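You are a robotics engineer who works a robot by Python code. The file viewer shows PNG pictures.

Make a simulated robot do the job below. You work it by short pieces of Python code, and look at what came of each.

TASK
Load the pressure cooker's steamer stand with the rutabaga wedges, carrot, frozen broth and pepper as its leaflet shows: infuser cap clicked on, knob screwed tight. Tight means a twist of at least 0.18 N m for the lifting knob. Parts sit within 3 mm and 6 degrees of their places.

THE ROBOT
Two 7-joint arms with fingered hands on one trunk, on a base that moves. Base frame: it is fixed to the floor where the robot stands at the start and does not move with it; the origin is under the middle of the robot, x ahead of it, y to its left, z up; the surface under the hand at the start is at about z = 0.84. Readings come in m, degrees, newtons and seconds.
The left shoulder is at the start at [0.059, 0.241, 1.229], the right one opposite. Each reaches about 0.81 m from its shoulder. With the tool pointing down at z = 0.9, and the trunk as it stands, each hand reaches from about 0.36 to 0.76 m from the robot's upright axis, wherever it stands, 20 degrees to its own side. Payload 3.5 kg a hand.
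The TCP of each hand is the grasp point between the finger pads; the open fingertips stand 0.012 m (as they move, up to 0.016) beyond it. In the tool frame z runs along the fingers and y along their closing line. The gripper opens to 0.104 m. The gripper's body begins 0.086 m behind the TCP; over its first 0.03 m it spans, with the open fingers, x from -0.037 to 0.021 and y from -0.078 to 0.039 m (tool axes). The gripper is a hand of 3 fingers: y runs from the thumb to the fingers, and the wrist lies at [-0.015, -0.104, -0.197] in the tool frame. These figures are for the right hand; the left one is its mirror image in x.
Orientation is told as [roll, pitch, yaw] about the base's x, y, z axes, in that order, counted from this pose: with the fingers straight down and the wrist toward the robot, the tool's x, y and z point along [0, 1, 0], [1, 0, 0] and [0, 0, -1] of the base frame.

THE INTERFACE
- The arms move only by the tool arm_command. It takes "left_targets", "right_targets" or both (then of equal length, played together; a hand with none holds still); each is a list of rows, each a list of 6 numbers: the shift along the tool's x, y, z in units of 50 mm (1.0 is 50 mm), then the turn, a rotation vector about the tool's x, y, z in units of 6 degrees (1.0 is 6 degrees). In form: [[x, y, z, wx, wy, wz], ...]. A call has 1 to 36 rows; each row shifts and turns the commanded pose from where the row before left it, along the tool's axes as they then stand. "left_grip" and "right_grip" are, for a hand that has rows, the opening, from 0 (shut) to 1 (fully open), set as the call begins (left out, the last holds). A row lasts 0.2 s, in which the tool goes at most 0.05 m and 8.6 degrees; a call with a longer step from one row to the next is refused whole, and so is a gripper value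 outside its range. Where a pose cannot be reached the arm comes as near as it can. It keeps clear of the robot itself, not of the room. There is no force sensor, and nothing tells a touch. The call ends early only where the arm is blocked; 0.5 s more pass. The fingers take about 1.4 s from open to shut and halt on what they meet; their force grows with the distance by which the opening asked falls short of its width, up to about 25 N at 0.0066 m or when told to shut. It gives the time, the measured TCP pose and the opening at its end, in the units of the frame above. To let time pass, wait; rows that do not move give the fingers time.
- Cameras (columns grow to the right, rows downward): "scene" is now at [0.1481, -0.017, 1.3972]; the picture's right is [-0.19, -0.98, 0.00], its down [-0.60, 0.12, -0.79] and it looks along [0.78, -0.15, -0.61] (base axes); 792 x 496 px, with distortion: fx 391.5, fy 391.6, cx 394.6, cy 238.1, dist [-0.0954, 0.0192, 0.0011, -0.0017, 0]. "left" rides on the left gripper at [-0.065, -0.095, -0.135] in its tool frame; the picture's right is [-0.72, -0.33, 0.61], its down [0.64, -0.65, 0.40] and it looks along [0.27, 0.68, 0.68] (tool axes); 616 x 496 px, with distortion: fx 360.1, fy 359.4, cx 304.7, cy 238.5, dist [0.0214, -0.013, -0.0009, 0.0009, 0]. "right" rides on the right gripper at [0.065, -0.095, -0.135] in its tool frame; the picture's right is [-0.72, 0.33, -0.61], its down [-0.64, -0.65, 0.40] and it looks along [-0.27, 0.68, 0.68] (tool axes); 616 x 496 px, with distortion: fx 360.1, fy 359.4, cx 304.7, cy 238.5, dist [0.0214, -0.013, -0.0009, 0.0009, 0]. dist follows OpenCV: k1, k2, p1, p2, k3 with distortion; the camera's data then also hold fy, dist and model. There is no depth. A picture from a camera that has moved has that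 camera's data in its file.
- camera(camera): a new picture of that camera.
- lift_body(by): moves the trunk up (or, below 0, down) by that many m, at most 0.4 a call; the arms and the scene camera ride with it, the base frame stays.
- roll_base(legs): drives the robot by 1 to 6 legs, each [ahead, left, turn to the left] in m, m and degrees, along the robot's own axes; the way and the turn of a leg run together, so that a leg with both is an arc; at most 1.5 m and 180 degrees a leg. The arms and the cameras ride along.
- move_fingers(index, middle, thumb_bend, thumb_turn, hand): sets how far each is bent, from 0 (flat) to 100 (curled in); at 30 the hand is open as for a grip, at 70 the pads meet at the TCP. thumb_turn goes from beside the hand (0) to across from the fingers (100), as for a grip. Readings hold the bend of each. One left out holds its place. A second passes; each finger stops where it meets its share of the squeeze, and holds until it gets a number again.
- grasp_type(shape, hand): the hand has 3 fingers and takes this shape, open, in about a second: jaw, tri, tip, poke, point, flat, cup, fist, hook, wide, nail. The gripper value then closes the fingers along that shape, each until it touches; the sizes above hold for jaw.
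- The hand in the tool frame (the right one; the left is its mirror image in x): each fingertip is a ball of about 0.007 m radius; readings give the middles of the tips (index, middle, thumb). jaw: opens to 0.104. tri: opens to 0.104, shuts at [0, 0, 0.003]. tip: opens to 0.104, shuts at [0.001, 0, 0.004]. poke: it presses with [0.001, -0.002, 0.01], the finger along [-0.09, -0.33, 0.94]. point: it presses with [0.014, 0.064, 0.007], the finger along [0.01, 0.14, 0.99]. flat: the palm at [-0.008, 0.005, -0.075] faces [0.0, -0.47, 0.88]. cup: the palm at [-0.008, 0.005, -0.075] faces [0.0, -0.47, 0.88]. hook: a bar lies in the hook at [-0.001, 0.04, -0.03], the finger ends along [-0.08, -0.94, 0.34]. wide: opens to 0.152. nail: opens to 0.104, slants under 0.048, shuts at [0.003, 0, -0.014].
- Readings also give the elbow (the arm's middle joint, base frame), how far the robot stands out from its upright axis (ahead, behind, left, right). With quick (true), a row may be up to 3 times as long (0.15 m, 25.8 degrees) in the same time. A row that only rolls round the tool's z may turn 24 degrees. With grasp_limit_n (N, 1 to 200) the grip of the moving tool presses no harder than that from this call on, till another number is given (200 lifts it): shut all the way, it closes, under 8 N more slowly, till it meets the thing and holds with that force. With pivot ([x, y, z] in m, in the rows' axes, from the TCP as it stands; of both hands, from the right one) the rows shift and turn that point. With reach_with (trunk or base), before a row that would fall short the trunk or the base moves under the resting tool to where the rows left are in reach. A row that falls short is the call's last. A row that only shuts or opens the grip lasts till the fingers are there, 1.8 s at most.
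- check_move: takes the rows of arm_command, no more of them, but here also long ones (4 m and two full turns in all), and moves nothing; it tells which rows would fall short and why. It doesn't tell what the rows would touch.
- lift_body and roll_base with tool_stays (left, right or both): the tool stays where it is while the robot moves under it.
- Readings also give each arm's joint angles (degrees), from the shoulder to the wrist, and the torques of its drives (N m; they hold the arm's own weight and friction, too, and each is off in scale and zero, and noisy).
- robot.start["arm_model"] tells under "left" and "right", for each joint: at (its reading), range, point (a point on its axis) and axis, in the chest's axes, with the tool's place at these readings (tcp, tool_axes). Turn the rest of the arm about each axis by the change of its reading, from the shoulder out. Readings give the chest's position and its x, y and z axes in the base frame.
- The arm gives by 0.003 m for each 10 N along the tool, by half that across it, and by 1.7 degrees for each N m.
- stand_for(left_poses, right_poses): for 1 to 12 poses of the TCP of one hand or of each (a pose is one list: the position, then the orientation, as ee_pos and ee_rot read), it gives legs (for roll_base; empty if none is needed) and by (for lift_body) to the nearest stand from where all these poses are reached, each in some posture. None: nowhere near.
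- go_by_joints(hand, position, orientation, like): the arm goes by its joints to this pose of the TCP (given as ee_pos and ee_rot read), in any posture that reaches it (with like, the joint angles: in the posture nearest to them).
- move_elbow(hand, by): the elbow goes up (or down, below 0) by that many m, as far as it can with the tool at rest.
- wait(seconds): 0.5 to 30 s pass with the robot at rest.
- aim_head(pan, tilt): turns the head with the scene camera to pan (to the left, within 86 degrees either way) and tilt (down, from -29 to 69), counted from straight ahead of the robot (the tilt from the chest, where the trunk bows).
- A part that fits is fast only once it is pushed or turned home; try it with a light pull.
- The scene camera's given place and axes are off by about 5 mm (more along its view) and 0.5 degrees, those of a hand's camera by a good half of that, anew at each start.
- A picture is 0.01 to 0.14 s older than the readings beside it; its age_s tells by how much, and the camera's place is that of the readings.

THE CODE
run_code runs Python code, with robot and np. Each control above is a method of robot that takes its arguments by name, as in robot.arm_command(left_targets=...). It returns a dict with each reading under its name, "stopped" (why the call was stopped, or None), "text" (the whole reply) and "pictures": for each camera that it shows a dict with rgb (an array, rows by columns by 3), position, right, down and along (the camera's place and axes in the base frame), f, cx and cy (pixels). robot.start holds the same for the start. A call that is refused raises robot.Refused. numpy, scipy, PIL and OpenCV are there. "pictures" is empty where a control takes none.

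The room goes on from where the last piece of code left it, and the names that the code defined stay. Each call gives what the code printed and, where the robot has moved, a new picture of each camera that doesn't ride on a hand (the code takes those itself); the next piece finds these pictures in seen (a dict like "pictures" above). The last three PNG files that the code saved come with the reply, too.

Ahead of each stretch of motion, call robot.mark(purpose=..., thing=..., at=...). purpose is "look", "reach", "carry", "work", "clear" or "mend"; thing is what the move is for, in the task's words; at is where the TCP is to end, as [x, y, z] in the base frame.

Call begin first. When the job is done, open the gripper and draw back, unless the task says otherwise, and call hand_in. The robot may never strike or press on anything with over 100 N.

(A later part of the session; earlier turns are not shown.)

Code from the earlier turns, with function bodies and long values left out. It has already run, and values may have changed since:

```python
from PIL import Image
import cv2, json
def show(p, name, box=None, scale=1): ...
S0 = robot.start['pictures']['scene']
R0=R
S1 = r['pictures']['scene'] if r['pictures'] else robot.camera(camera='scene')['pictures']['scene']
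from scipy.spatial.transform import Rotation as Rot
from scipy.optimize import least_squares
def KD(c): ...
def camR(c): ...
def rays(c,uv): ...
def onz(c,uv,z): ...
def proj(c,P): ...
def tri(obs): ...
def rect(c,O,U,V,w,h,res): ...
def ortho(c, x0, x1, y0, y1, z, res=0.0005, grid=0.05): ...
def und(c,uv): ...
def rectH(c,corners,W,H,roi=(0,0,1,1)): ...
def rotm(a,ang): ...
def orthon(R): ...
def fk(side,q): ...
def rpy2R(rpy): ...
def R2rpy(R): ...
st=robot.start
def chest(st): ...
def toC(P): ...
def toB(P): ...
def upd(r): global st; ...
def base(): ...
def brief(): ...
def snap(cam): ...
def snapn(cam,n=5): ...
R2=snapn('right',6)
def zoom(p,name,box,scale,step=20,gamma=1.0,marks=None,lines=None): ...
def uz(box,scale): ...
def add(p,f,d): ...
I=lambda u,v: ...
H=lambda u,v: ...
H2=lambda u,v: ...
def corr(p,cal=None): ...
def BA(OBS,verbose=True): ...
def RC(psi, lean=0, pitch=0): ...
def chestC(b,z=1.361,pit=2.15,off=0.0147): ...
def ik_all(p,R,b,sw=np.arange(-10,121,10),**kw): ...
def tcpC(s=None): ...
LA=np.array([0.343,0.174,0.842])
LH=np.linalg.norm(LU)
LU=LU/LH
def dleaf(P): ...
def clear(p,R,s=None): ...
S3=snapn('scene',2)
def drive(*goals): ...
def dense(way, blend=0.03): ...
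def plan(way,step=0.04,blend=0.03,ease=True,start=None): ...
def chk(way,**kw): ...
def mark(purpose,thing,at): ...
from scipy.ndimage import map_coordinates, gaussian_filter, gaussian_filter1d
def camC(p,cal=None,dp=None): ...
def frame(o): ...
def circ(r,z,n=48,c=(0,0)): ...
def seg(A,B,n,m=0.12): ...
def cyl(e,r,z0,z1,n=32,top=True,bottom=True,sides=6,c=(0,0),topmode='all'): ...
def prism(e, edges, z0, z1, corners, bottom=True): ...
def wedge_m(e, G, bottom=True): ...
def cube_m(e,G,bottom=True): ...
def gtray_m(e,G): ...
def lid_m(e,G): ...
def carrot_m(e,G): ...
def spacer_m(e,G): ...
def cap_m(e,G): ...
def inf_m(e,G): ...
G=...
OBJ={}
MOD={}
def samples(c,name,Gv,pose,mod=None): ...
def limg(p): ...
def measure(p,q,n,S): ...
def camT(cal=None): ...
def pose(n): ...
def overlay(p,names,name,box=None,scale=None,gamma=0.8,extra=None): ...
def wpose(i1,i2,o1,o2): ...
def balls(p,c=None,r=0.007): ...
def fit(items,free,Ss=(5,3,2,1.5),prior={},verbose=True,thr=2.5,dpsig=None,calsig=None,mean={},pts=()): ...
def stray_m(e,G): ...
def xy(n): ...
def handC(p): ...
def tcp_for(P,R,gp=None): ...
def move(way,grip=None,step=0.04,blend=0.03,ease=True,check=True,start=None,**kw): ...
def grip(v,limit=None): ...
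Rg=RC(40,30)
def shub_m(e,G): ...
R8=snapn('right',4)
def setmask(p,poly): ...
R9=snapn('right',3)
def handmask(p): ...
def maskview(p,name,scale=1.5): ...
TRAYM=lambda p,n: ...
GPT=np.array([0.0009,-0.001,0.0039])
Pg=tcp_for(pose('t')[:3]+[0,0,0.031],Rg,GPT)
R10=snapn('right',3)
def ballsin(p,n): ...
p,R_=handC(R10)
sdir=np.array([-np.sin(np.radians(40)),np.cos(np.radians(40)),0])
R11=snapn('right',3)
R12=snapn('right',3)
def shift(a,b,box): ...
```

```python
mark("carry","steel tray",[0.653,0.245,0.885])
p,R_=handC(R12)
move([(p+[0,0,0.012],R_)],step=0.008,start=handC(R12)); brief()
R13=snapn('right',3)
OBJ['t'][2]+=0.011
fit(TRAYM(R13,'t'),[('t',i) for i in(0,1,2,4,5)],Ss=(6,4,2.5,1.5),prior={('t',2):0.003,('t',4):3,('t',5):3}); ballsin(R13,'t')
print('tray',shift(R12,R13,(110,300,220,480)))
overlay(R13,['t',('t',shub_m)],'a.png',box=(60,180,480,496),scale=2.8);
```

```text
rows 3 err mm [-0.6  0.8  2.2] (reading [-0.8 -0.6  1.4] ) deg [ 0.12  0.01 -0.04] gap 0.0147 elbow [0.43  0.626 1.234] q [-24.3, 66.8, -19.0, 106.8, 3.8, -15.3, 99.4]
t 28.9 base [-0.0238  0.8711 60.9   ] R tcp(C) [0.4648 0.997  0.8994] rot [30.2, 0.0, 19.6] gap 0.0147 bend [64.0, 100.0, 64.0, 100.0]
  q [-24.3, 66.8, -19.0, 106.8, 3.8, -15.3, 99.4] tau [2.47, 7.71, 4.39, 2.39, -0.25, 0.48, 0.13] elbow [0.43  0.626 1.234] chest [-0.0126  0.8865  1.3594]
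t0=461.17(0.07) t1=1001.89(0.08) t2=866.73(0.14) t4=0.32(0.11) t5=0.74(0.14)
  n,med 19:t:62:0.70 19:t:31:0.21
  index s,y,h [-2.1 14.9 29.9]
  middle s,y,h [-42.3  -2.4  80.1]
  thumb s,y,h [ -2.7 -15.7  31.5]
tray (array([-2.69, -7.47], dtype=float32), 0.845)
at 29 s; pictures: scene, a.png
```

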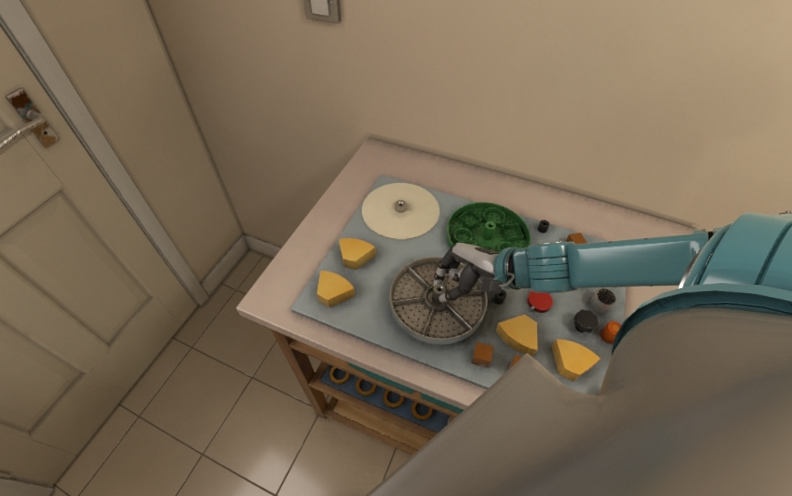

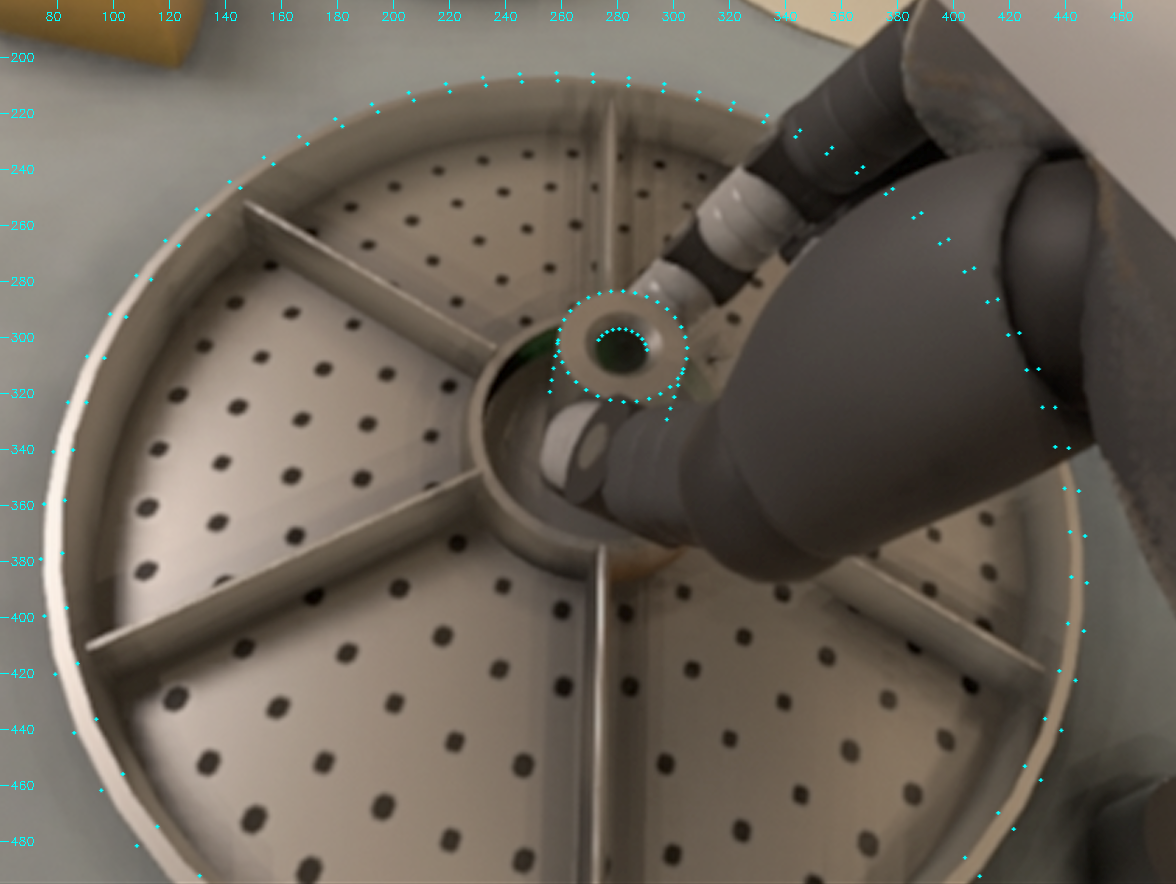

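```python
upd(robot.wait(seconds=2.0))
R14=snapn('right',3)
fit(TRAYM(R14,'t'),[('t',i) for i in(0,1,2,4,5)],Ss=(4,2.5,1.5),prior={('t',2):0.003,('t',4):3,('t',5):3}); ballsin(R14,'t')
print('tray',shift(R13,R14,(110,300,220,480)),'hub',shift(R13,R14,(255,280,310,322)), st['right_joint torques'])
```

```text
t0=461.84(0.06) t1=1001.47(0.08) t2=865.82(0.13) t4=-0.58(0.10) t5=0.28(0.13)
  n,med 20:t:57:0.42 20:t:32:0.17
  index s,y,h [-1.4 14.6 30.9]
  middle s,y,h [-41.6  -2.7  81. ]
  thumb s,y,h [ -3.7 -15.7  31.7]
tray (array([3.29, 4.46], dtype=float32), 0.95) hub (array([0.23, 0.46], dtype=float32), 0.978) [2.76, 7.63, 4.3, 1.89, -0.13, 0.36, 0.11]
at 31 s; pictures: scene
```

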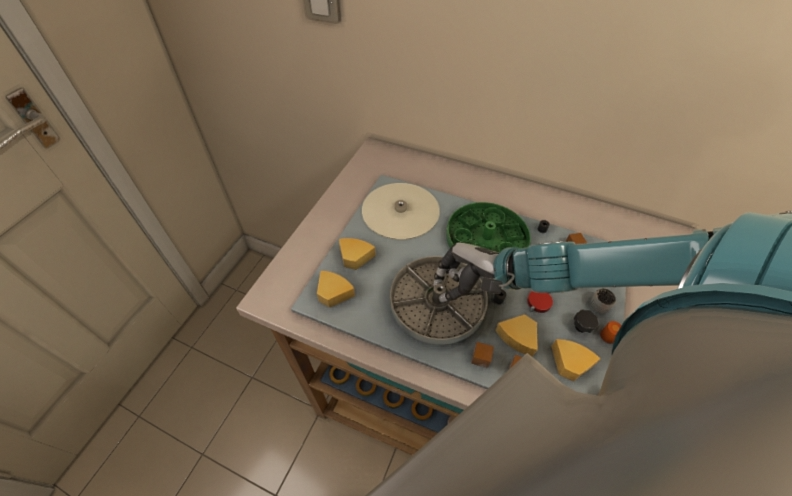

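```python
def stand_m(e,G):
    out=cyl(e,G['b_R'],0,G['b_t'],64,sides=0,bottom=False,topmode='far')
    P,T,N=circ(G['b_R'],G['b_t']*0.5,64); out.append((P,T,np.zeros(64,bool)))
    return out
def rod_m(e,G): return cyl(e,G['r_r'],0.06,G['r_h']-0.01,sides=14,top=False,bottom=False)
G.update(b_R=0.088,b_t=0.004,r_r=0.004,r_h=0.168)
OBJ['stand']=[0.6532,0.2454,0.842,0,0,0]; MOD['stand']=stand_m
R0['st']=robot.start; R0['id']='R0'; S0['id']='S0'; S1['id']='S1'
a=overlay(R0,['stand',('stand',rod_m)],None,box=(70,35,240,215),scale=6,extra=[[0.6532,0.2454,1.0102]]); Image.fromarray(a).save('a.png')
zoom(R0,'c.png',(70,35,240,215),6,gamma=0.8)
c=camC(R8,dp=R8['dp']); t=pose('st8')[:3]
im=rect(c,t+[0.095,0.095,0.003],[0,-1,0],[-1,0,0],0.19,0.19,0.0002); Image.fromarray(im).save('b.png')
```

```text
at 31 s; pictures: a.png, c.png, b.png
```

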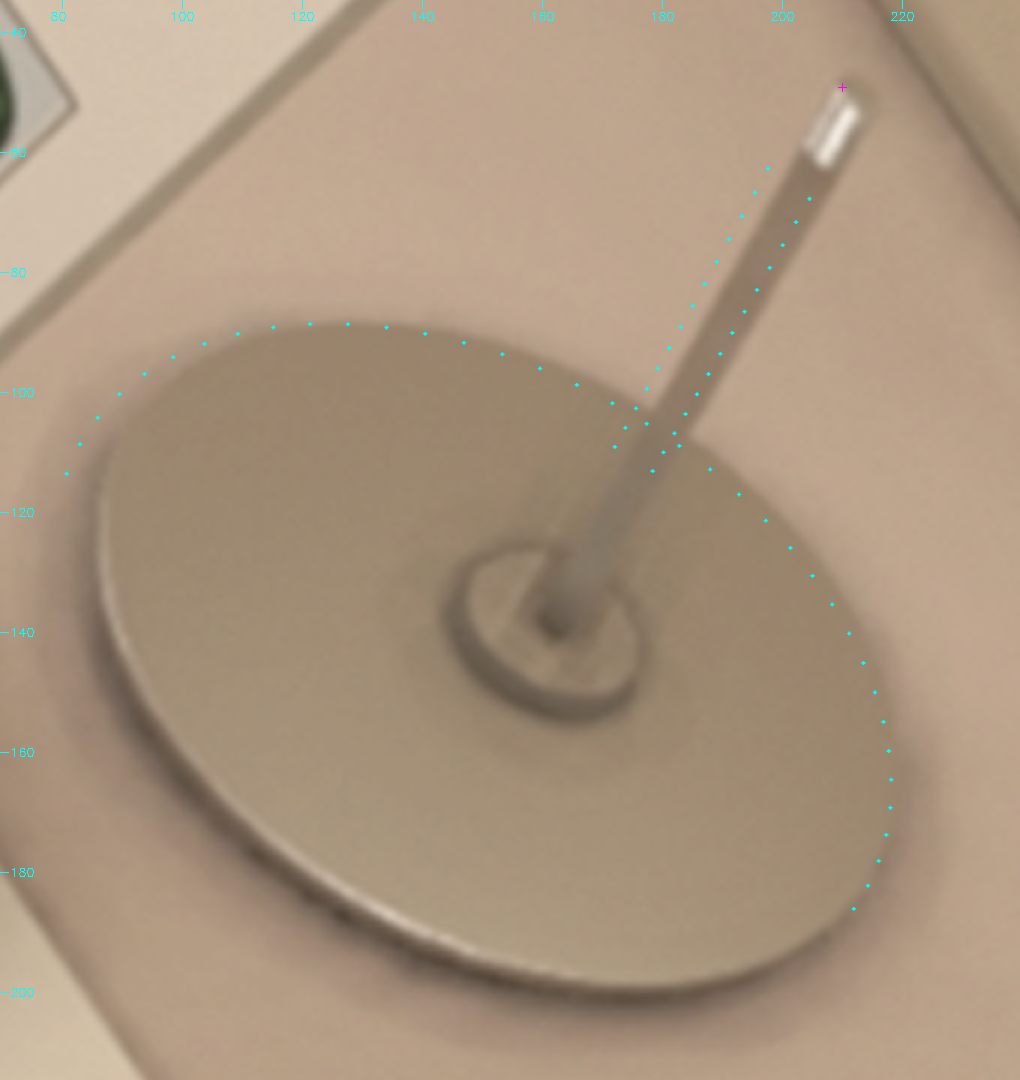

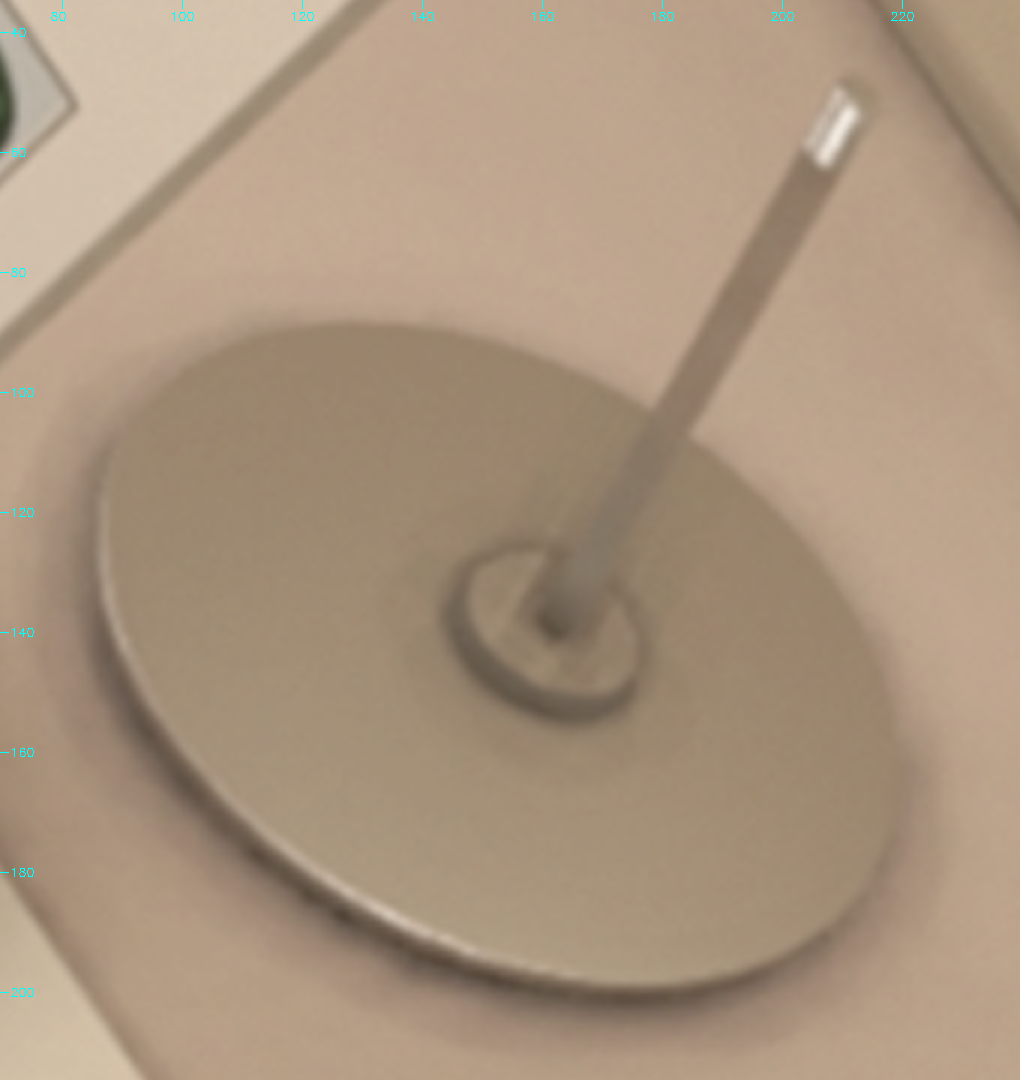

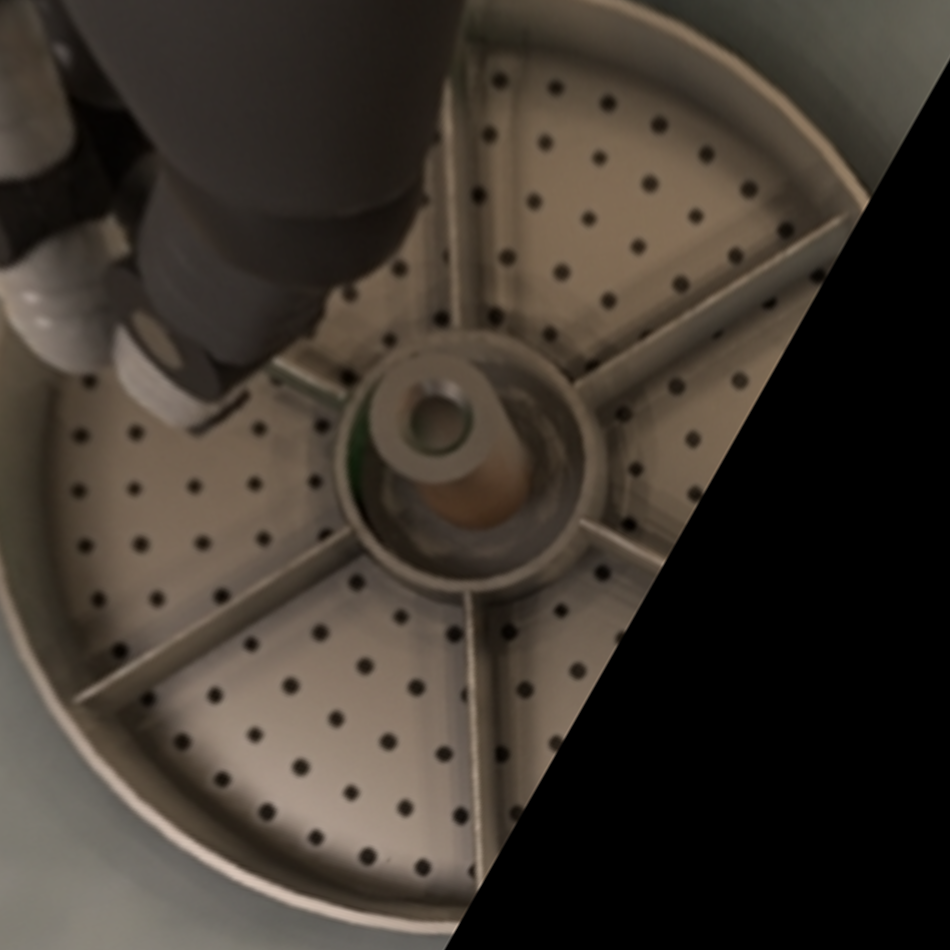

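```python
from scipy.ndimage import minimum_filter
from scipy.spatial import cKDTree
def find_dots(p,sig=1.8,thr=0.035):
    g=np.log(p['rgb'].astype(np.float32).mean(2)+8); D=gaussian_filter(g,sig)-gaussian_filter(g,sig*1.7)
    ys,xs=np.where((D==minimum_filter(D,5))&(D<-thr)&(handmask(p)==0)); out=[]
    for x,y in zip(xs,ys):
        if not(4<x<D.shape[1]-5 and 4<y<D.shape[0]-5): continue
        gx=(D[y,x+1]-D[y,x-1])/2; gy=(D[y+1,x]-D[y-1,x])/2
        Hh=np.array([[D[y,x+1]-2*D[y,x]+D[y,x-1],(D[y+1,x+1]+D[y-1,x-1]-D[y+1,x-1]-D[y-1,x+1])/4],[0,D[y+1,x]-2*D[y,x]+D[y-1,x]]]); Hh[1,0]=Hh[0,1]
        ev=np.linalg.eigvalsh(Hh)
        if ev[0]<=0 or ev[1]/ev[0]>3.5: continue
        d=-np.linalg.solve(Hh,[gx,gy])
        if abs(d).max()<1: out.append([x+d[0],y+d[1]])
    return np.array(out).reshape(-1,2)
dts=find_dots(R8); c=camC(R8,dp=R8['dp']); t=pose('st8')[:3]
Pd=onz(c,dts,t[2]+0.003)-t; r=np.hypot(Pd[:,0],Pd[:,1]); a=np.degrees(np.arctan2(Pd[:,1],Pd[:,0]))
for r0 in(0.032,0.044,0.056,0.068,0.079):
    k=abs(r-r0)<0.003; best=max(range(12,55),key=lambda n:abs(np.exp(1j*np.radians(a[k])*n).mean())); z=np.exp(1j*np.radians(a[k])*best).mean()
    print(k.sum(),r[k].mean().round(4),r[k].std().round(4),best,abs(z).round(2),(np.degrees(np.angle(z))/best).round(2))
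def stand_m(e,G):
    P,T,N=circ(G['b_R'],G['b_t'],64); f=((e-P)*N).sum(1)/np.linalg.norm((e-P)[:,:2],axis=1); out=[(P,T,(f<-0.2)|(f>0.3))]
    P,T,N=circ(G['b_c'],G['b_h'],24); f=((e-P)*N).sum(1)/np.linalg.norm((e-P)[:,:2],axis=1); out.append((P,T,f>0.2))
    return out
MOD['stand']=stand_m; G.update(b_R=0.085,b_t=0.004,b_c=0.018,b_h=0.011)
OBJ['stand'][1]-=0.003
RODPTS=[(R0,'stand',lambda G:[0,0,G['r_h']],np.array([211.6,50.8]),0.7),(S0,'stand',lambda G:[0,0,G['r_h']],np.array([318.7,229.]),0.7),(S3,'stand',lambda G:[0,0,G['r_h']],np.array([600.5,38.5]),0.7)]
fit([(R0,'stand'),(R0,'stand',rod_m)],[('stand',0),('stand',1),'b_R','b_c','b_h','r_r','r_h'],Ss=(4,2.5,1.5),pts=RODPTS)
a=overlay(R0,['stand',('stand',rod_m)],None,box=(70,35,240,215),scale=5); b=overlay(S1,['stand',('stand',rod_m)],None,box=(590,270,690,405),scale=900/135); Image.fromarray(np.hstack([a,b])).save('a.png')
a=overlay(S0,['stand',('stand',rod_m)],None,box=(280,215,390,345),scale=6); b=overlay(R2,['stand',('stand',rod_m)],None,box=(270,366,400,496),scale=6); Image.fromarray(np.hstack([a,b])).save('b.png')
```

```text
19 0.032 0.0004 36 0.92 2.39
17 0.0441 0.0001 25 0.92 6.0
16 0.0561 0.0001 31 0.99 -0.69
17 0.0681 0.0001 38 1.0 -2.47
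20 0.0792 0.0001 45 0.99 -3.76
stand0=657.33(0.19) stand1=245.09(0.15) b_R=89.37(0.18) b_c=21.75(0.85) b_h=9.24(1.34) r_r=3.80(0.12) r_h=164.78(0.64)
  n,med R0:stand:63:0.27 R0:stand:28:0.04
  pts [[0.1, 1.1], [-0.4, -0.8], [-0.8, -1.3]]
at 31 s; pictures: a.png, b.png
```

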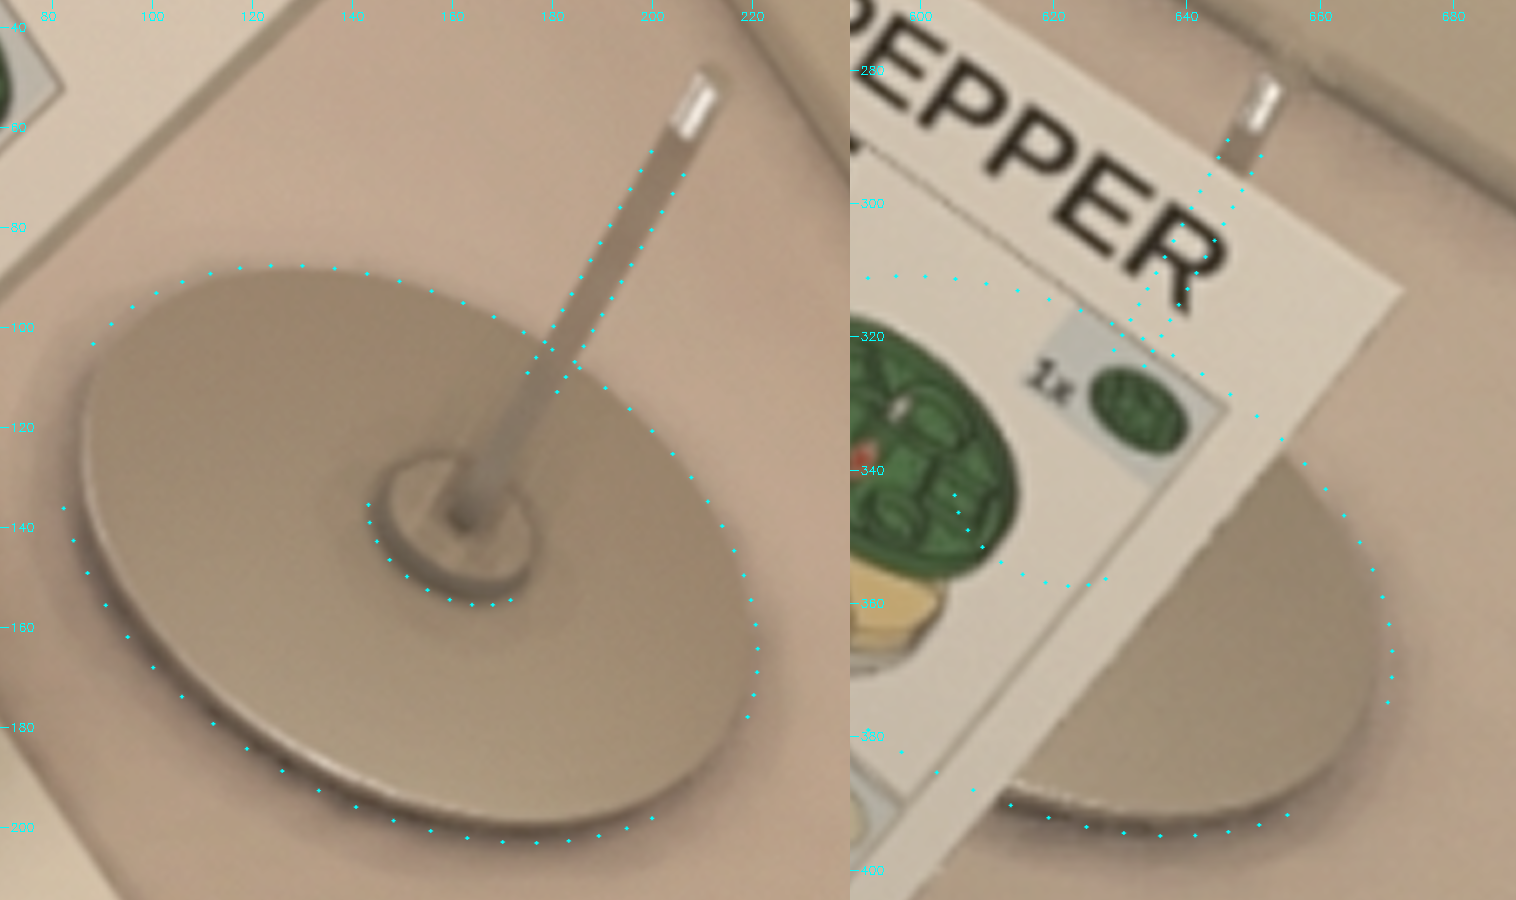

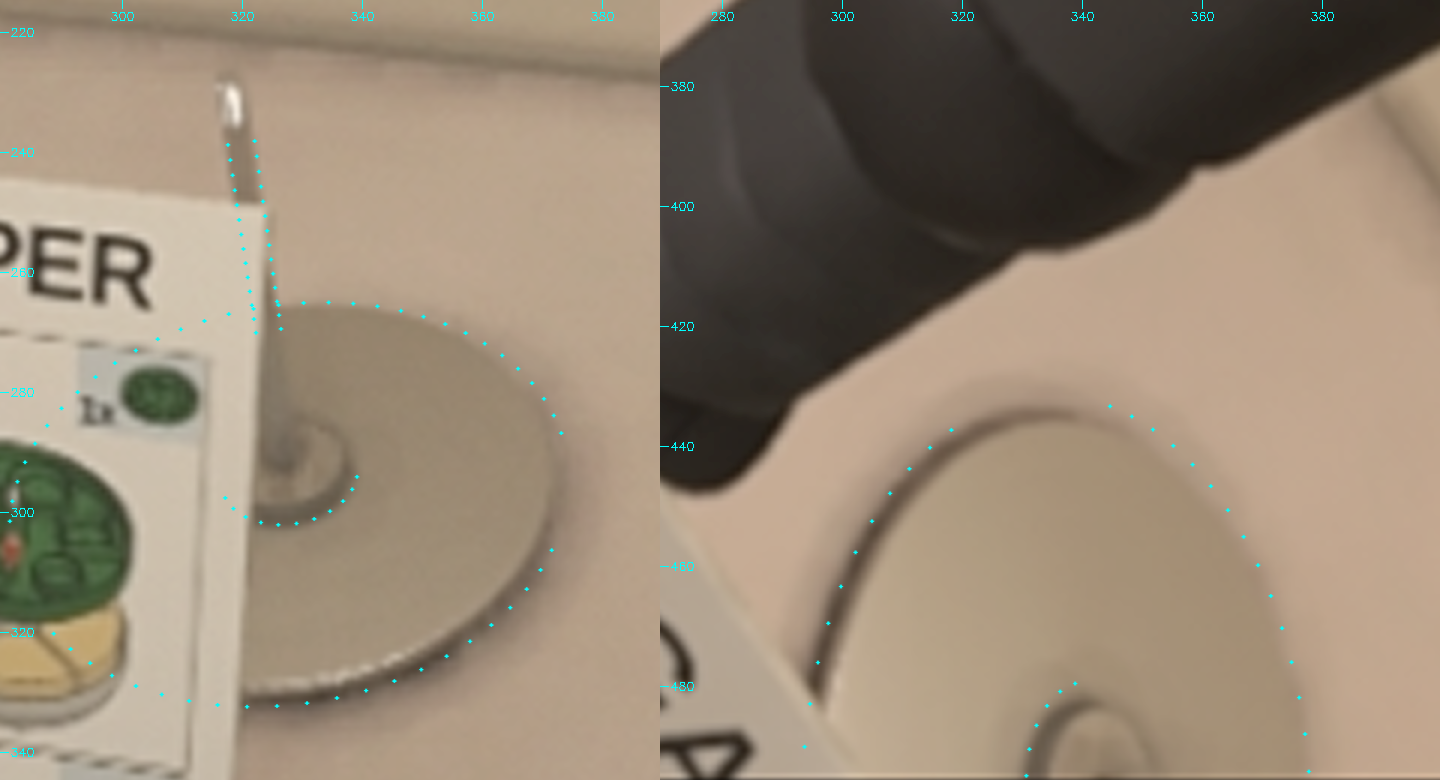

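```python
def stand_m(e,G):
    out=[]
    for r,z0,z1,n,far in((G['b_R'],0,G['b_t'],64,True),(G['b_c'],G['b_t'],G['b_h'],24,False)):
        P,T,N=circ(r,z1,n); f=((e-P)*N).sum(1)/np.linalg.norm((e-P)[:,:2],axis=1); out.append((P,T,((f<-0.3)&far)|(f>0.5)))
        P,T,N=circ(r,z0,n); out.append((P,T,f>0.5))
    return out
MOD['stand']=stand_m; G.update(b_R=0.087,b_t=0.005,b_c=0.019,b_h=0.012)
def notleaf(p):
    c=camC(p); q=proj(c,np.array([[0.340,0.17,0.84],[0.496,0.17,1.11],[0.496,0.597,1.11],[0.34,0.597,0.84]])); e=c['position']; n=np.cross(LU,[0,1,0])
    def f(P,q):
        t=((LA-e)@n)/((P-e)@n); H=e+(P-e)*t[:,None]-LA
        return ~((t>0)&(t<1)&(H@LU<LH+0.006)&(H[:,1]>-0.006))
    return f
STITEMS=[(R0,'stand',stand_m),(R0,'stand',rod_m),(S0,'stand',stand_m,notleaf(S0)),(S0,'stand',rod_m,notleaf(S0)),(S1,'stand',stand_m,notleaf(S1)),(R2,'stand',stand_m,lambda P,q:(q[:,0]>297)&(q[:,1]>425)),(S3,'stand',rod_m,notleaf(S3))]
fit(STITEMS,[('stand',0),('stand',1),('stand',2),'b_R','b_t','b_c','b_h','r_r','r_h'],Ss=(2,1.5,1.2),pts=RODPTS,dpsig=(0.0006,0.001))
a=overlay(R0,['stand',('stand',rod_m)],None,box=(70,35,240,215),scale=5); b=overlay(S0,['stand',('stand',rod_m)],None,box=(280,215,390,350),scale=900/135); Image.fromarray(np.hstack([a,b])).save('a.png')
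# dots
DOTS=[]
for r0,n,ph in((0.032,18,None),(0.044,25,6.0),(0.056,31,-0.69),(0.068,38,-2.47),(0.079,45,-3.76)):
    k=abs(r-r0)<0.002 if False else None
dts=find_dots(R8); c=camC(R8,dp=R8['dp']); t=pose('st8')[:3]; Pd=onz(c,dts,t[2]+0.003)-t; rr_=np.hypot(Pd[:,0],Pd[:,1]); aa_=np.arctan2(Pd[:,1],Pd[:,0])
for r0,n in((0.032,18),(0.044,25),(0.056,31),(0.068,38),(0.079,45)):
    k=abs(rr_-r0)<0.0012; z=np.exp(1j*aa_[k]*n).mean(); ph=np.angle(z)/n; print(n,abs(z).round(2),np.degrees(ph))
    DOTS+=[[r0*np.cos(ph+2*np.pi*i/n),r0*np.sin(ph+2*np.pi*i/n),0.003] for i in range(n)]
DOTS=np.array(DOTS)
def dotfit(p,n,free=(0,1,2,3,4,5),sig=(0.003,0.003,0.003,5,2,2),gates=(5,3,1.5,1.0),D=None,sel=None,dsig=None,verbose=True):
    D=DOTS if D is None else D; c=camC(p,dp=p.get('dp')); o0=pose(n).copy(); o=o0.copy(); fr=list(free); sg=np.array(sig,float)[fr]
    dist=np.linalg.norm(c['position']-o0[:3]); d=find_dots(p,dsig or np.clip(0.38/dist,1.0,2.2))
    if sel is not None: d=d[sel(d)]
    def pr(o): t,R=frame(o); return proj(c,D@R.T+t)
    for g in gates:
        dd,i=cKDTree(pr(o)).query(d); k=dd<g
        def res(y):
            oo=o0.copy(); oo[fr]=o0[fr]+y*sg; e=(pr(oo)[i[k]]-d[k]).ravel()/0.3
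            return np.r_[np.sign(e)*np.sqrt(np.log1p((e/g)**2))*g,y]
        s=least_squares(res,(o-o0)[fr]/sg); o=o0.copy(); o[fr]=o0[fr]+s.x*sg
    e=np.linalg.norm(pr(o)[i[k]]-d[k],axis=1); OBJ[n]=list(o)
    sd=np.sqrt(np.diag(np.linalg.inv(s.jac.T@s.jac)))*sg
    if verbose: print('dots',p.get('id'),n,k.sum(),'of',len(d),'med %.2f'%np.median(e),(o[:3]*1000).round(2),o[3:].round(2),'sd',np.where(np.array(fr)<3,sd*1000,sd).round(2))
    return k.sum(),np.median(e)
def dotsearch(p,n,yaws,D=None,**kw):
    D=DOTS if D is None else D; c=camC(p,dp=p.get('dp')); o=pose(n).copy(); d=find_dots(p,np.clip(0.38/np.linalg.norm(c['position']-o[:3]),1.0,2.2)); best=[]
    for y in yaws:
        o[3]=y; t,R=frame(o); dd,_=cKDTree(proj(c,D@R.T+t)).query(d); best.append(np.exp(-0.5*(dd/2.5)**2).sum())
    OBJ[n][3]=float(yaws[int(np.argmax(best))]); return dotfit(p,n,D=D,**kw)
OBJ['u']=list(OBJ['st8']); MOD['u']=stray_m
for p in(R8,R9,R10,R11,R12):
    dotsearch(p,'u',np.arange(-8,8,0.5)); u=list(OBJ['u']); dotfit(p,'u',free=(0,1,2,3),verbose=False)
OBJ['u']=list(OBJ['t']); dotsearch(R13,'u',np.arange(-8,8,0.5)); dotsearch(R14,'u',np.arange(-8,8,0.5))
overlay(R14,['u',('u',shub_m)],'b.png',box=(60,180,480,496),scale=2.8);
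```

```text
stand0=656.22(1.00) stand1=244.76(0.55) stand2=840.32(1.18) b_R=85.56(0.27) b_t=9.68(0.44) b_c=20.51(0.36) b_h=20.23(0.72) r_r=3.79(0.11) r_h=166.95(0.89)
  n,med R0:stand:74:0.14 R0:stand:28:0.05 S0:stand:45:0.13 S0:stand:4:0.09 S1:stand:20:0.21 4:stand:5:0.59 6:stand:9:0.01
  pts [[0.3, 0.8], [-0.7, -0.4], [-0.2, -0.5]]
  dp R0:[-0.3  0.  -0.3][0.   0.03 0.01] S0:[ 0.1 -0.1  0.1][-0.01 -0.02 -0.01] S1:[0.1 0.  0.1][ 0.01 -0.01  0.  ] 4:[-0.  -0.1  0. ][-0.  0. -0.] 6:[0.2 0.1 0.1][-0.   -0.02  0.02]
18 0.99 -7.690564423629112
25 0.92 5.995383366282801
31 0.99 -0.6905269759860434
38 1.0 -2.4735164963347964
45 0.99 -3.755566992570313
dots 13 u 80 of 118 med 0.17 [462.44 999.65 852.07] [ 0.06  0.29 -0.04] sd [0.03 0.04 0.12 0.04 0.12 0.14]
dots 15 u 84 of 122 med 0.17 [462.86 999.11 852.05] [ 0.08  0.16 -0.  ] sd [0.03 0.04 0.1  0.03 0.08 0.1 ]
dots 16 u 74 of 117 med 0.17 [ 462.7  1000.35  852.8 ] [ 0.06  0.19 -0.01] sd [0.02 0.04 0.1  0.03 0.07 0.09]
dots 17 u 78 of 119 med 0.17 [ 462.44 1001.1   852.49] [ 1.79  0.13 -0.01] sd [0.02 0.04 0.09 0.03 0.07 0.09]
dots 18 u 78 of 119 med 0.16 [ 462.37 1001.31  852.41] [2.33 0.14 0.01] sd [0.02 0.04 0.09 0.02 0.07 0.09]
dots 19 u 75 of 117 med 0.16 [ 461.04 1001.9   866.64] [-1.07  0.01  1.29] sd [0.02 0.04 0.1  0.03 0.07 0.09]
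dots 20 u 76 of 115 med 0.18 [ 461.97 1001.36  866.55] [ 0.41 -0.57  0.02] sd [0.02 0.04 0.1  0.03 0.07 0.09]
at 31 s; pictures: a.png, b.png
```

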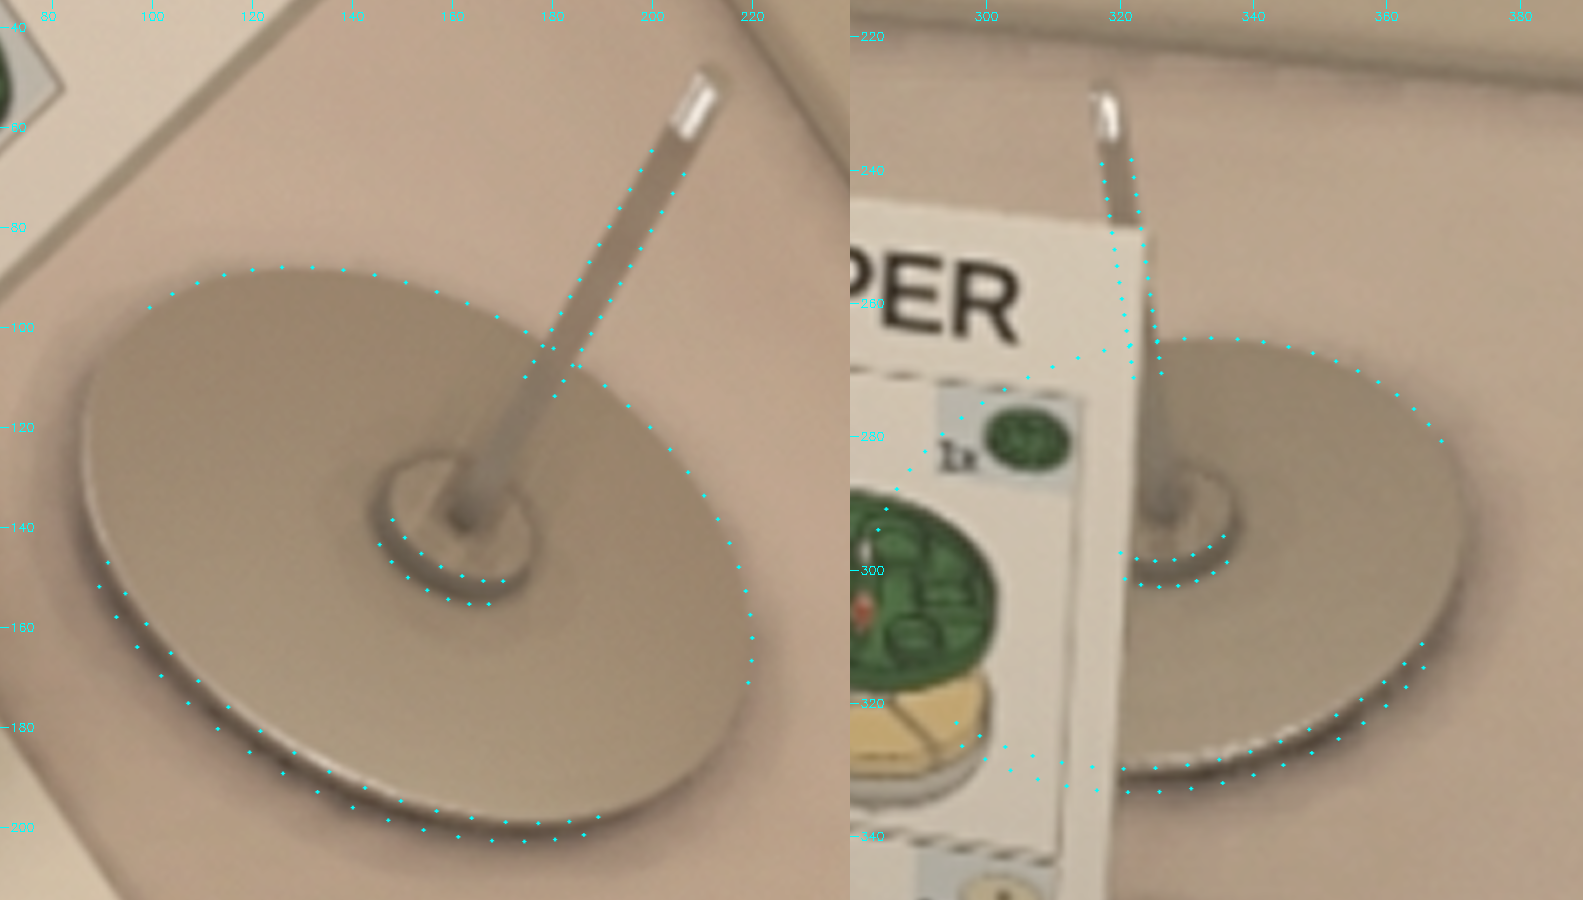

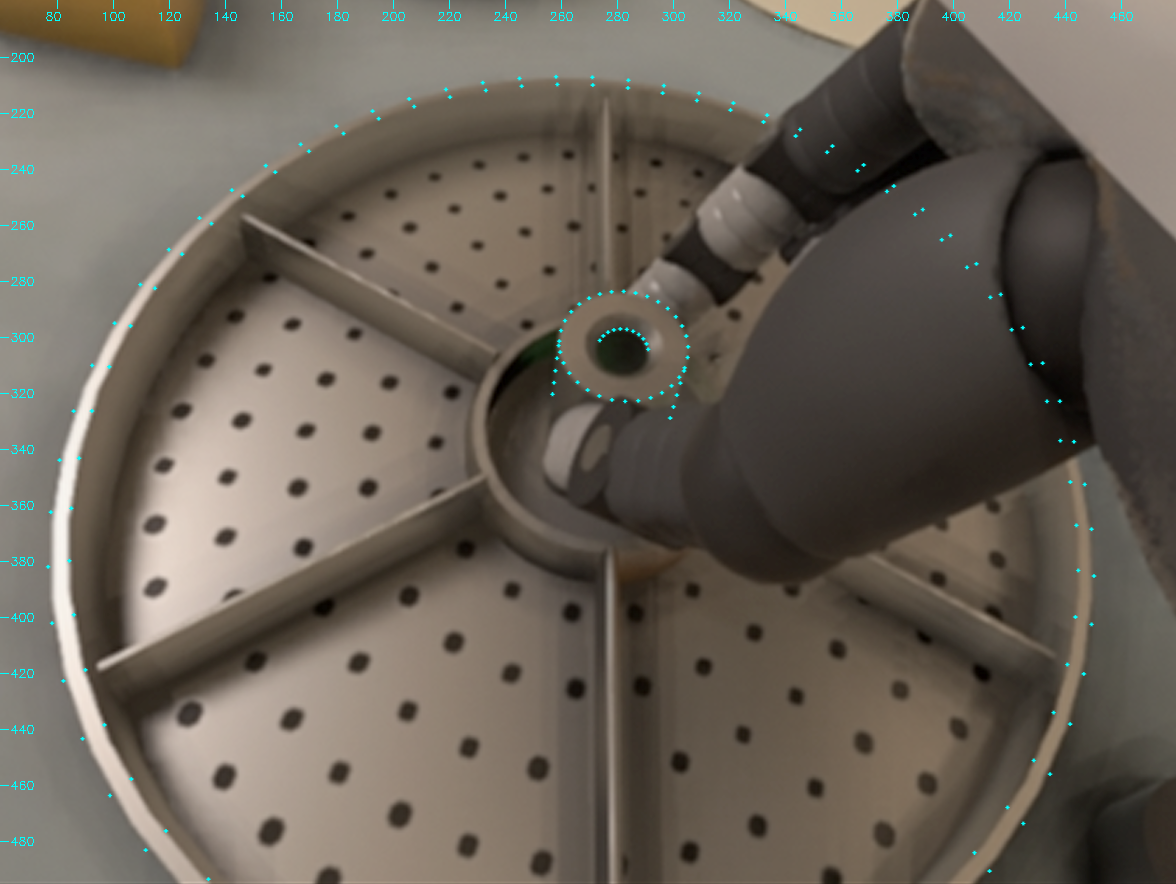

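```python
p,R_=handC(R14)
move([(p+[0,0,0.07],R_),([0.65,0.80,1.08],RC(38,30))],step=0.03,blend=0.04,start=(p,R_)); brief()
R15=snapn('right',2)
def inhand(p,n):  # object pose in the tool frame
    pp,R_=handC(p); t,Ro=frame(pose(n)); return R_.T@(t-pp),R_.T@Ro
def setfromhand(p,n,ih):
    pp,R_=handC(p); t=pp+R_@ih[0]; Ro=R_@ih[1]; z=Ro[:,2]; ax=np.cross([0,0,1],z); s=np.linalg.norm(ax); rv=ax/(s+1e-12)*np.arcsin(min(1,s))
    Rz=Rot.from_rotvec(rv).as_matrix().T@Ro; OBJ[n]=[*t,np.degrees(np.arctan2(Rz[1,0],Rz[0,0])),*np.degrees(rv[:2])]
IH=inhand(R14,'u'); setfromhand(R15,'u',IH); dotsearch(R15,'u',OBJ['u'][3]+np.arange(-5,5,0.5),gates=(7,5,3,1.5,1)); ballsin(R15,'u'); IH=inhand(R15,'u')
```

```text
rows 14 err mm [ 1.8  1.2 -1.1] (reading [ 0.7  2.  -0.2] ) deg [-0.31 -0.02  0.32] gap 0.0147 elbow [0.373 0.561 1.244] q [-47.3, 52.2, 61.2, 85.2, 102.7, -63.4, -12.2]
t 34.4 base [-0.0238  0.8711 60.9   ] R tcp(C) [0.6507 0.802  1.0798] rot [29.8, 0.2, 17.8] gap 0.0147 bend [64.0, 100.0, 64.0, 100.0]
  q [-47.3, 52.2, 61.2, 85.2, 102.7, -63.4, -12.2] tau [-0.65, 7.35, 5.56, 1.83, 0.74, 0.39, 0.13] elbow [0.373 0.561 1.244] chest [-0.0124  0.8863  1.3599]
dots 21 u 16 of 115 med 0.23 [ 650.9   803.98 1041.36] [-3.64  0.21 -3.53] sd [0.07 0.15 0.45 0.07 0.34 0.22]
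  index s,y,h [ 0.2 13.2 33.9]
  middle s,y,h [-39.6  -3.8  84.5]
  thumb s,y,h [ -2.7 -17.   34.4]
at 34 s; pictures: scene
```

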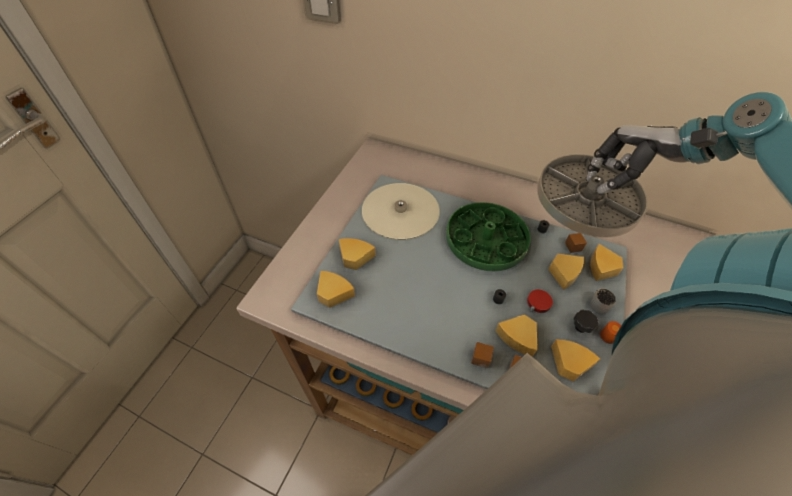

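```python
a=zoom(R14,None,(60,180,480,496),1.9); b=zoom(R15,None,(60,180,480,496),1.9); Image.fromarray(np.hstack([a,b])).save('a.png')
def trayfit(p,n,IH,tilts=(-6,-3,0,3,6),yaws=np.arange(-8,8.1,1),D=None,piv=0.031):
    D=DOTS if D is None else D; setfromhand(p,n,IH); o0=np.array(OBJ[n]); t0,R0_=frame(o0); pv=t0+R0_@[0,0,piv]
    c=camC(p,dp=p.get('dp')); d=find_dots(p,2.0); best=(-1,None)
    for tx in tilts:
        for ty in tilts:
            for y in yaws:
                o=o0+[0,0,0,y,0,0]; o[4:]=tx,ty; R=frame(o)[1]; o[:3]=pv-R@[0,0,piv]
                dd,_=cKDTree(proj(c,D@R.T+o[:3])).query(d); s=np.exp(-0.5*(dd/3)**2).sum()
                if s>best[0]: best=(s,o)
    OBJ[n]=list(best[1]); return dotfit(p,n,D=D,sig=(0.003,0.003,0.003,5,4,4),gates=(6,4,3,1.5,1))
dotsearch(R14,'u',[0.4]) if False else None
OBJ['u']=[0.46197,1.00136,0.86655,0.41,-0.57,0.02]; IH0=inhand(R14,'u')
trayfit(R15,'u',IH0,tilts=np.arange(-9,9.1,1.5)); ballsin(R15,'u')
overlay(R15,['u',('u',shub_m)],'b.png',box=(60,180,480,496),scale=2.8);
```

```text
dots 21 u 77 of 115 med 0.18 [ 651.16  802.72 1044.44] [ 6.56 -1.05 -2.24] sd [0.02 0.04 0.11 0.03 0.08 0.09]
  index s,y,h [ 1.4 13.8 30.8]
  middle s,y,h [-38.4  -3.2  81.4]
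  thumb s,y,h [ -1.5 -16.4  31.4]
at 34 s; pictures: a.png, b.png
```

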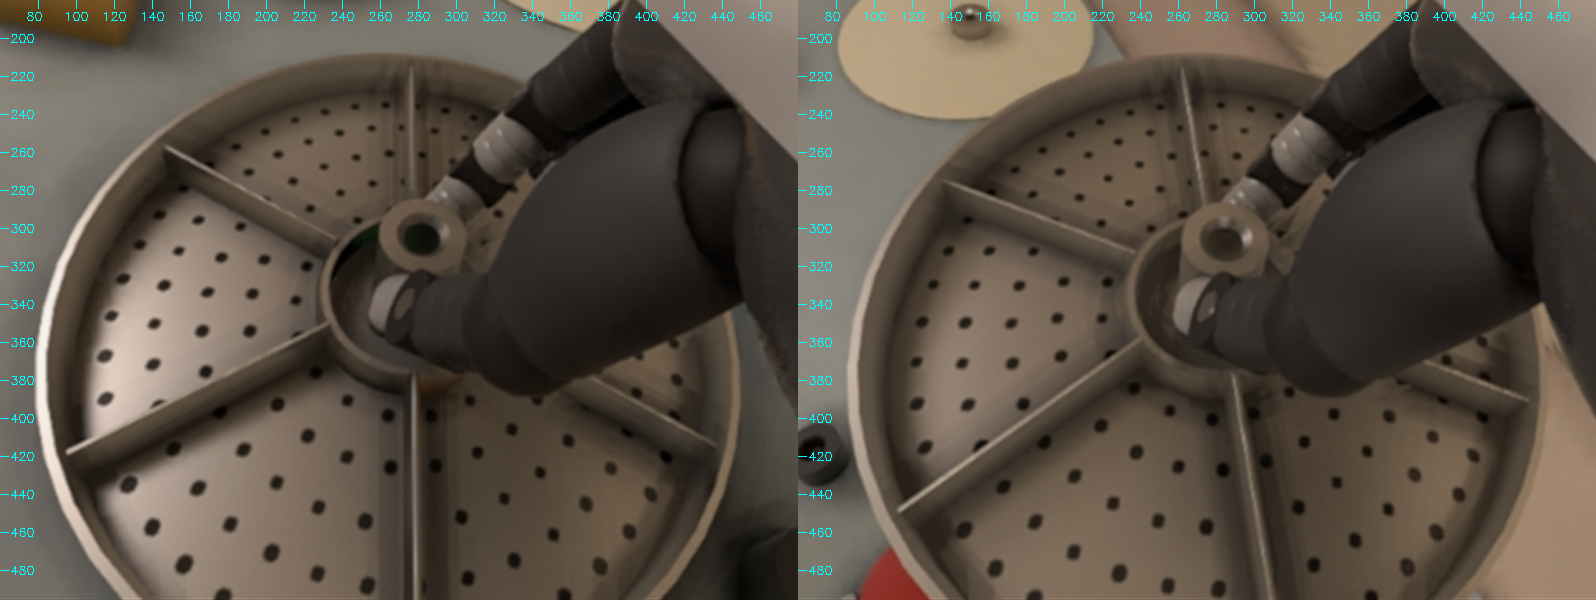

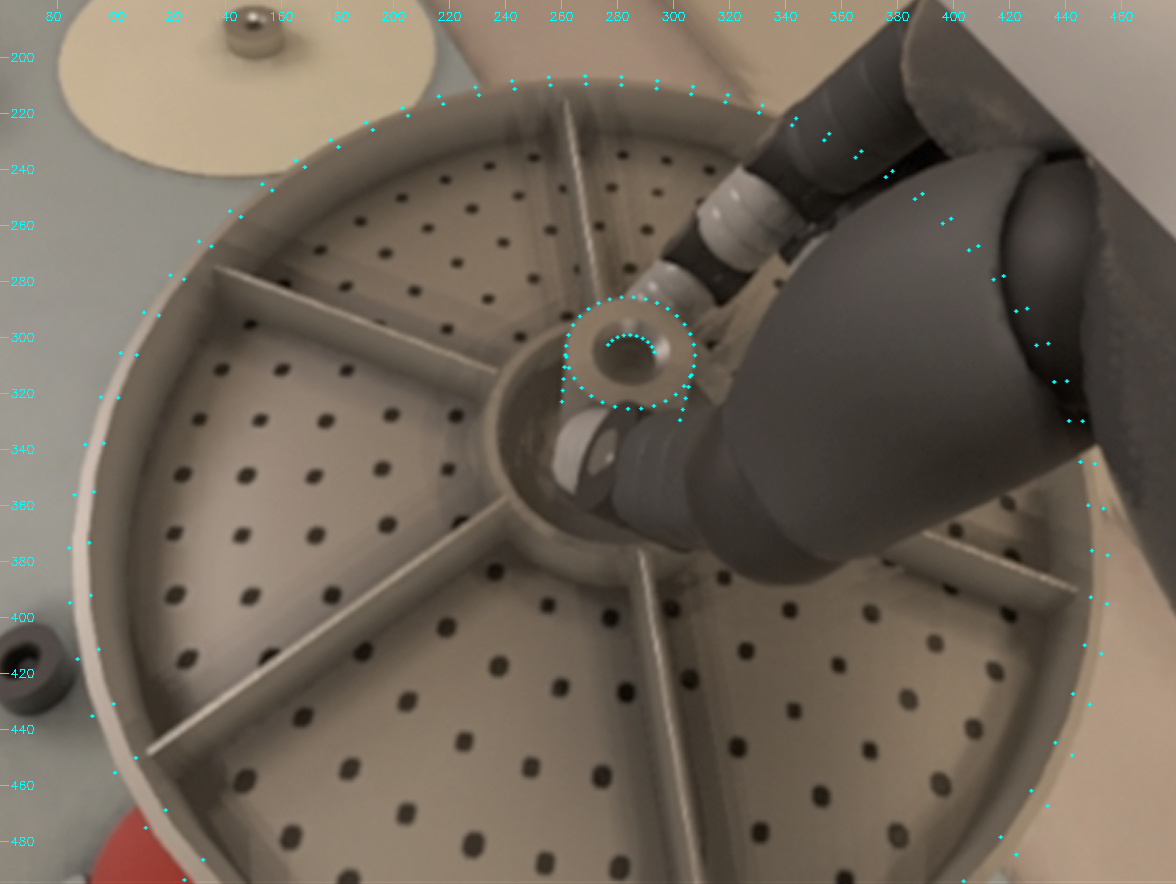

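```python
IH=inhand(R15,'u')
drive([0.005,-0.03,75]); brief()
R16=snapn('right',3); S16=snapn('scene',2)
trayfit(R16,'u',IH,yaws=np.arange(-20,20.1,1)); ballsin(R16,'u')
overlay(R16,['u',('u',shub_m),('stand',rod_m)],'a.png',box=(0,0,616,496),scale=2.2);
```

```text
t 39.5 base [-0.0013 -0.0372 75.    ] R tcp(C) [0.6672 0.056  1.08  ] rot [29.8, 0.2, 32.0] gap 0.0149 bend [64.0, 100.0, 64.0, 100.0]
  q [-47.3, 52.1, 61.2, 85.3, 102.6, -63.4, -12.2] tau [-0.37, 7.88, 5.63, 1.66, 0.79, 0.3, 0.07] elbow [ 0.457 -0.247  1.238] chest [ 0.0032 -0.0272  1.361 ]
dots 22 u 77 of 144 med 0.17 [ 665.49   55.28 1045.23] [18.66 -1.4  -1.72] sd [0.02 0.04 0.1  0.02 0.07 0.09]
  index s,y,h [ 0.8 14.4 30.5]
  middle s,y,h [-39.   -2.6  81. ]
  thumb s,y,h [ -0.3 -16.1  31.4]
at 40 s; pictures: scene, a.png
```

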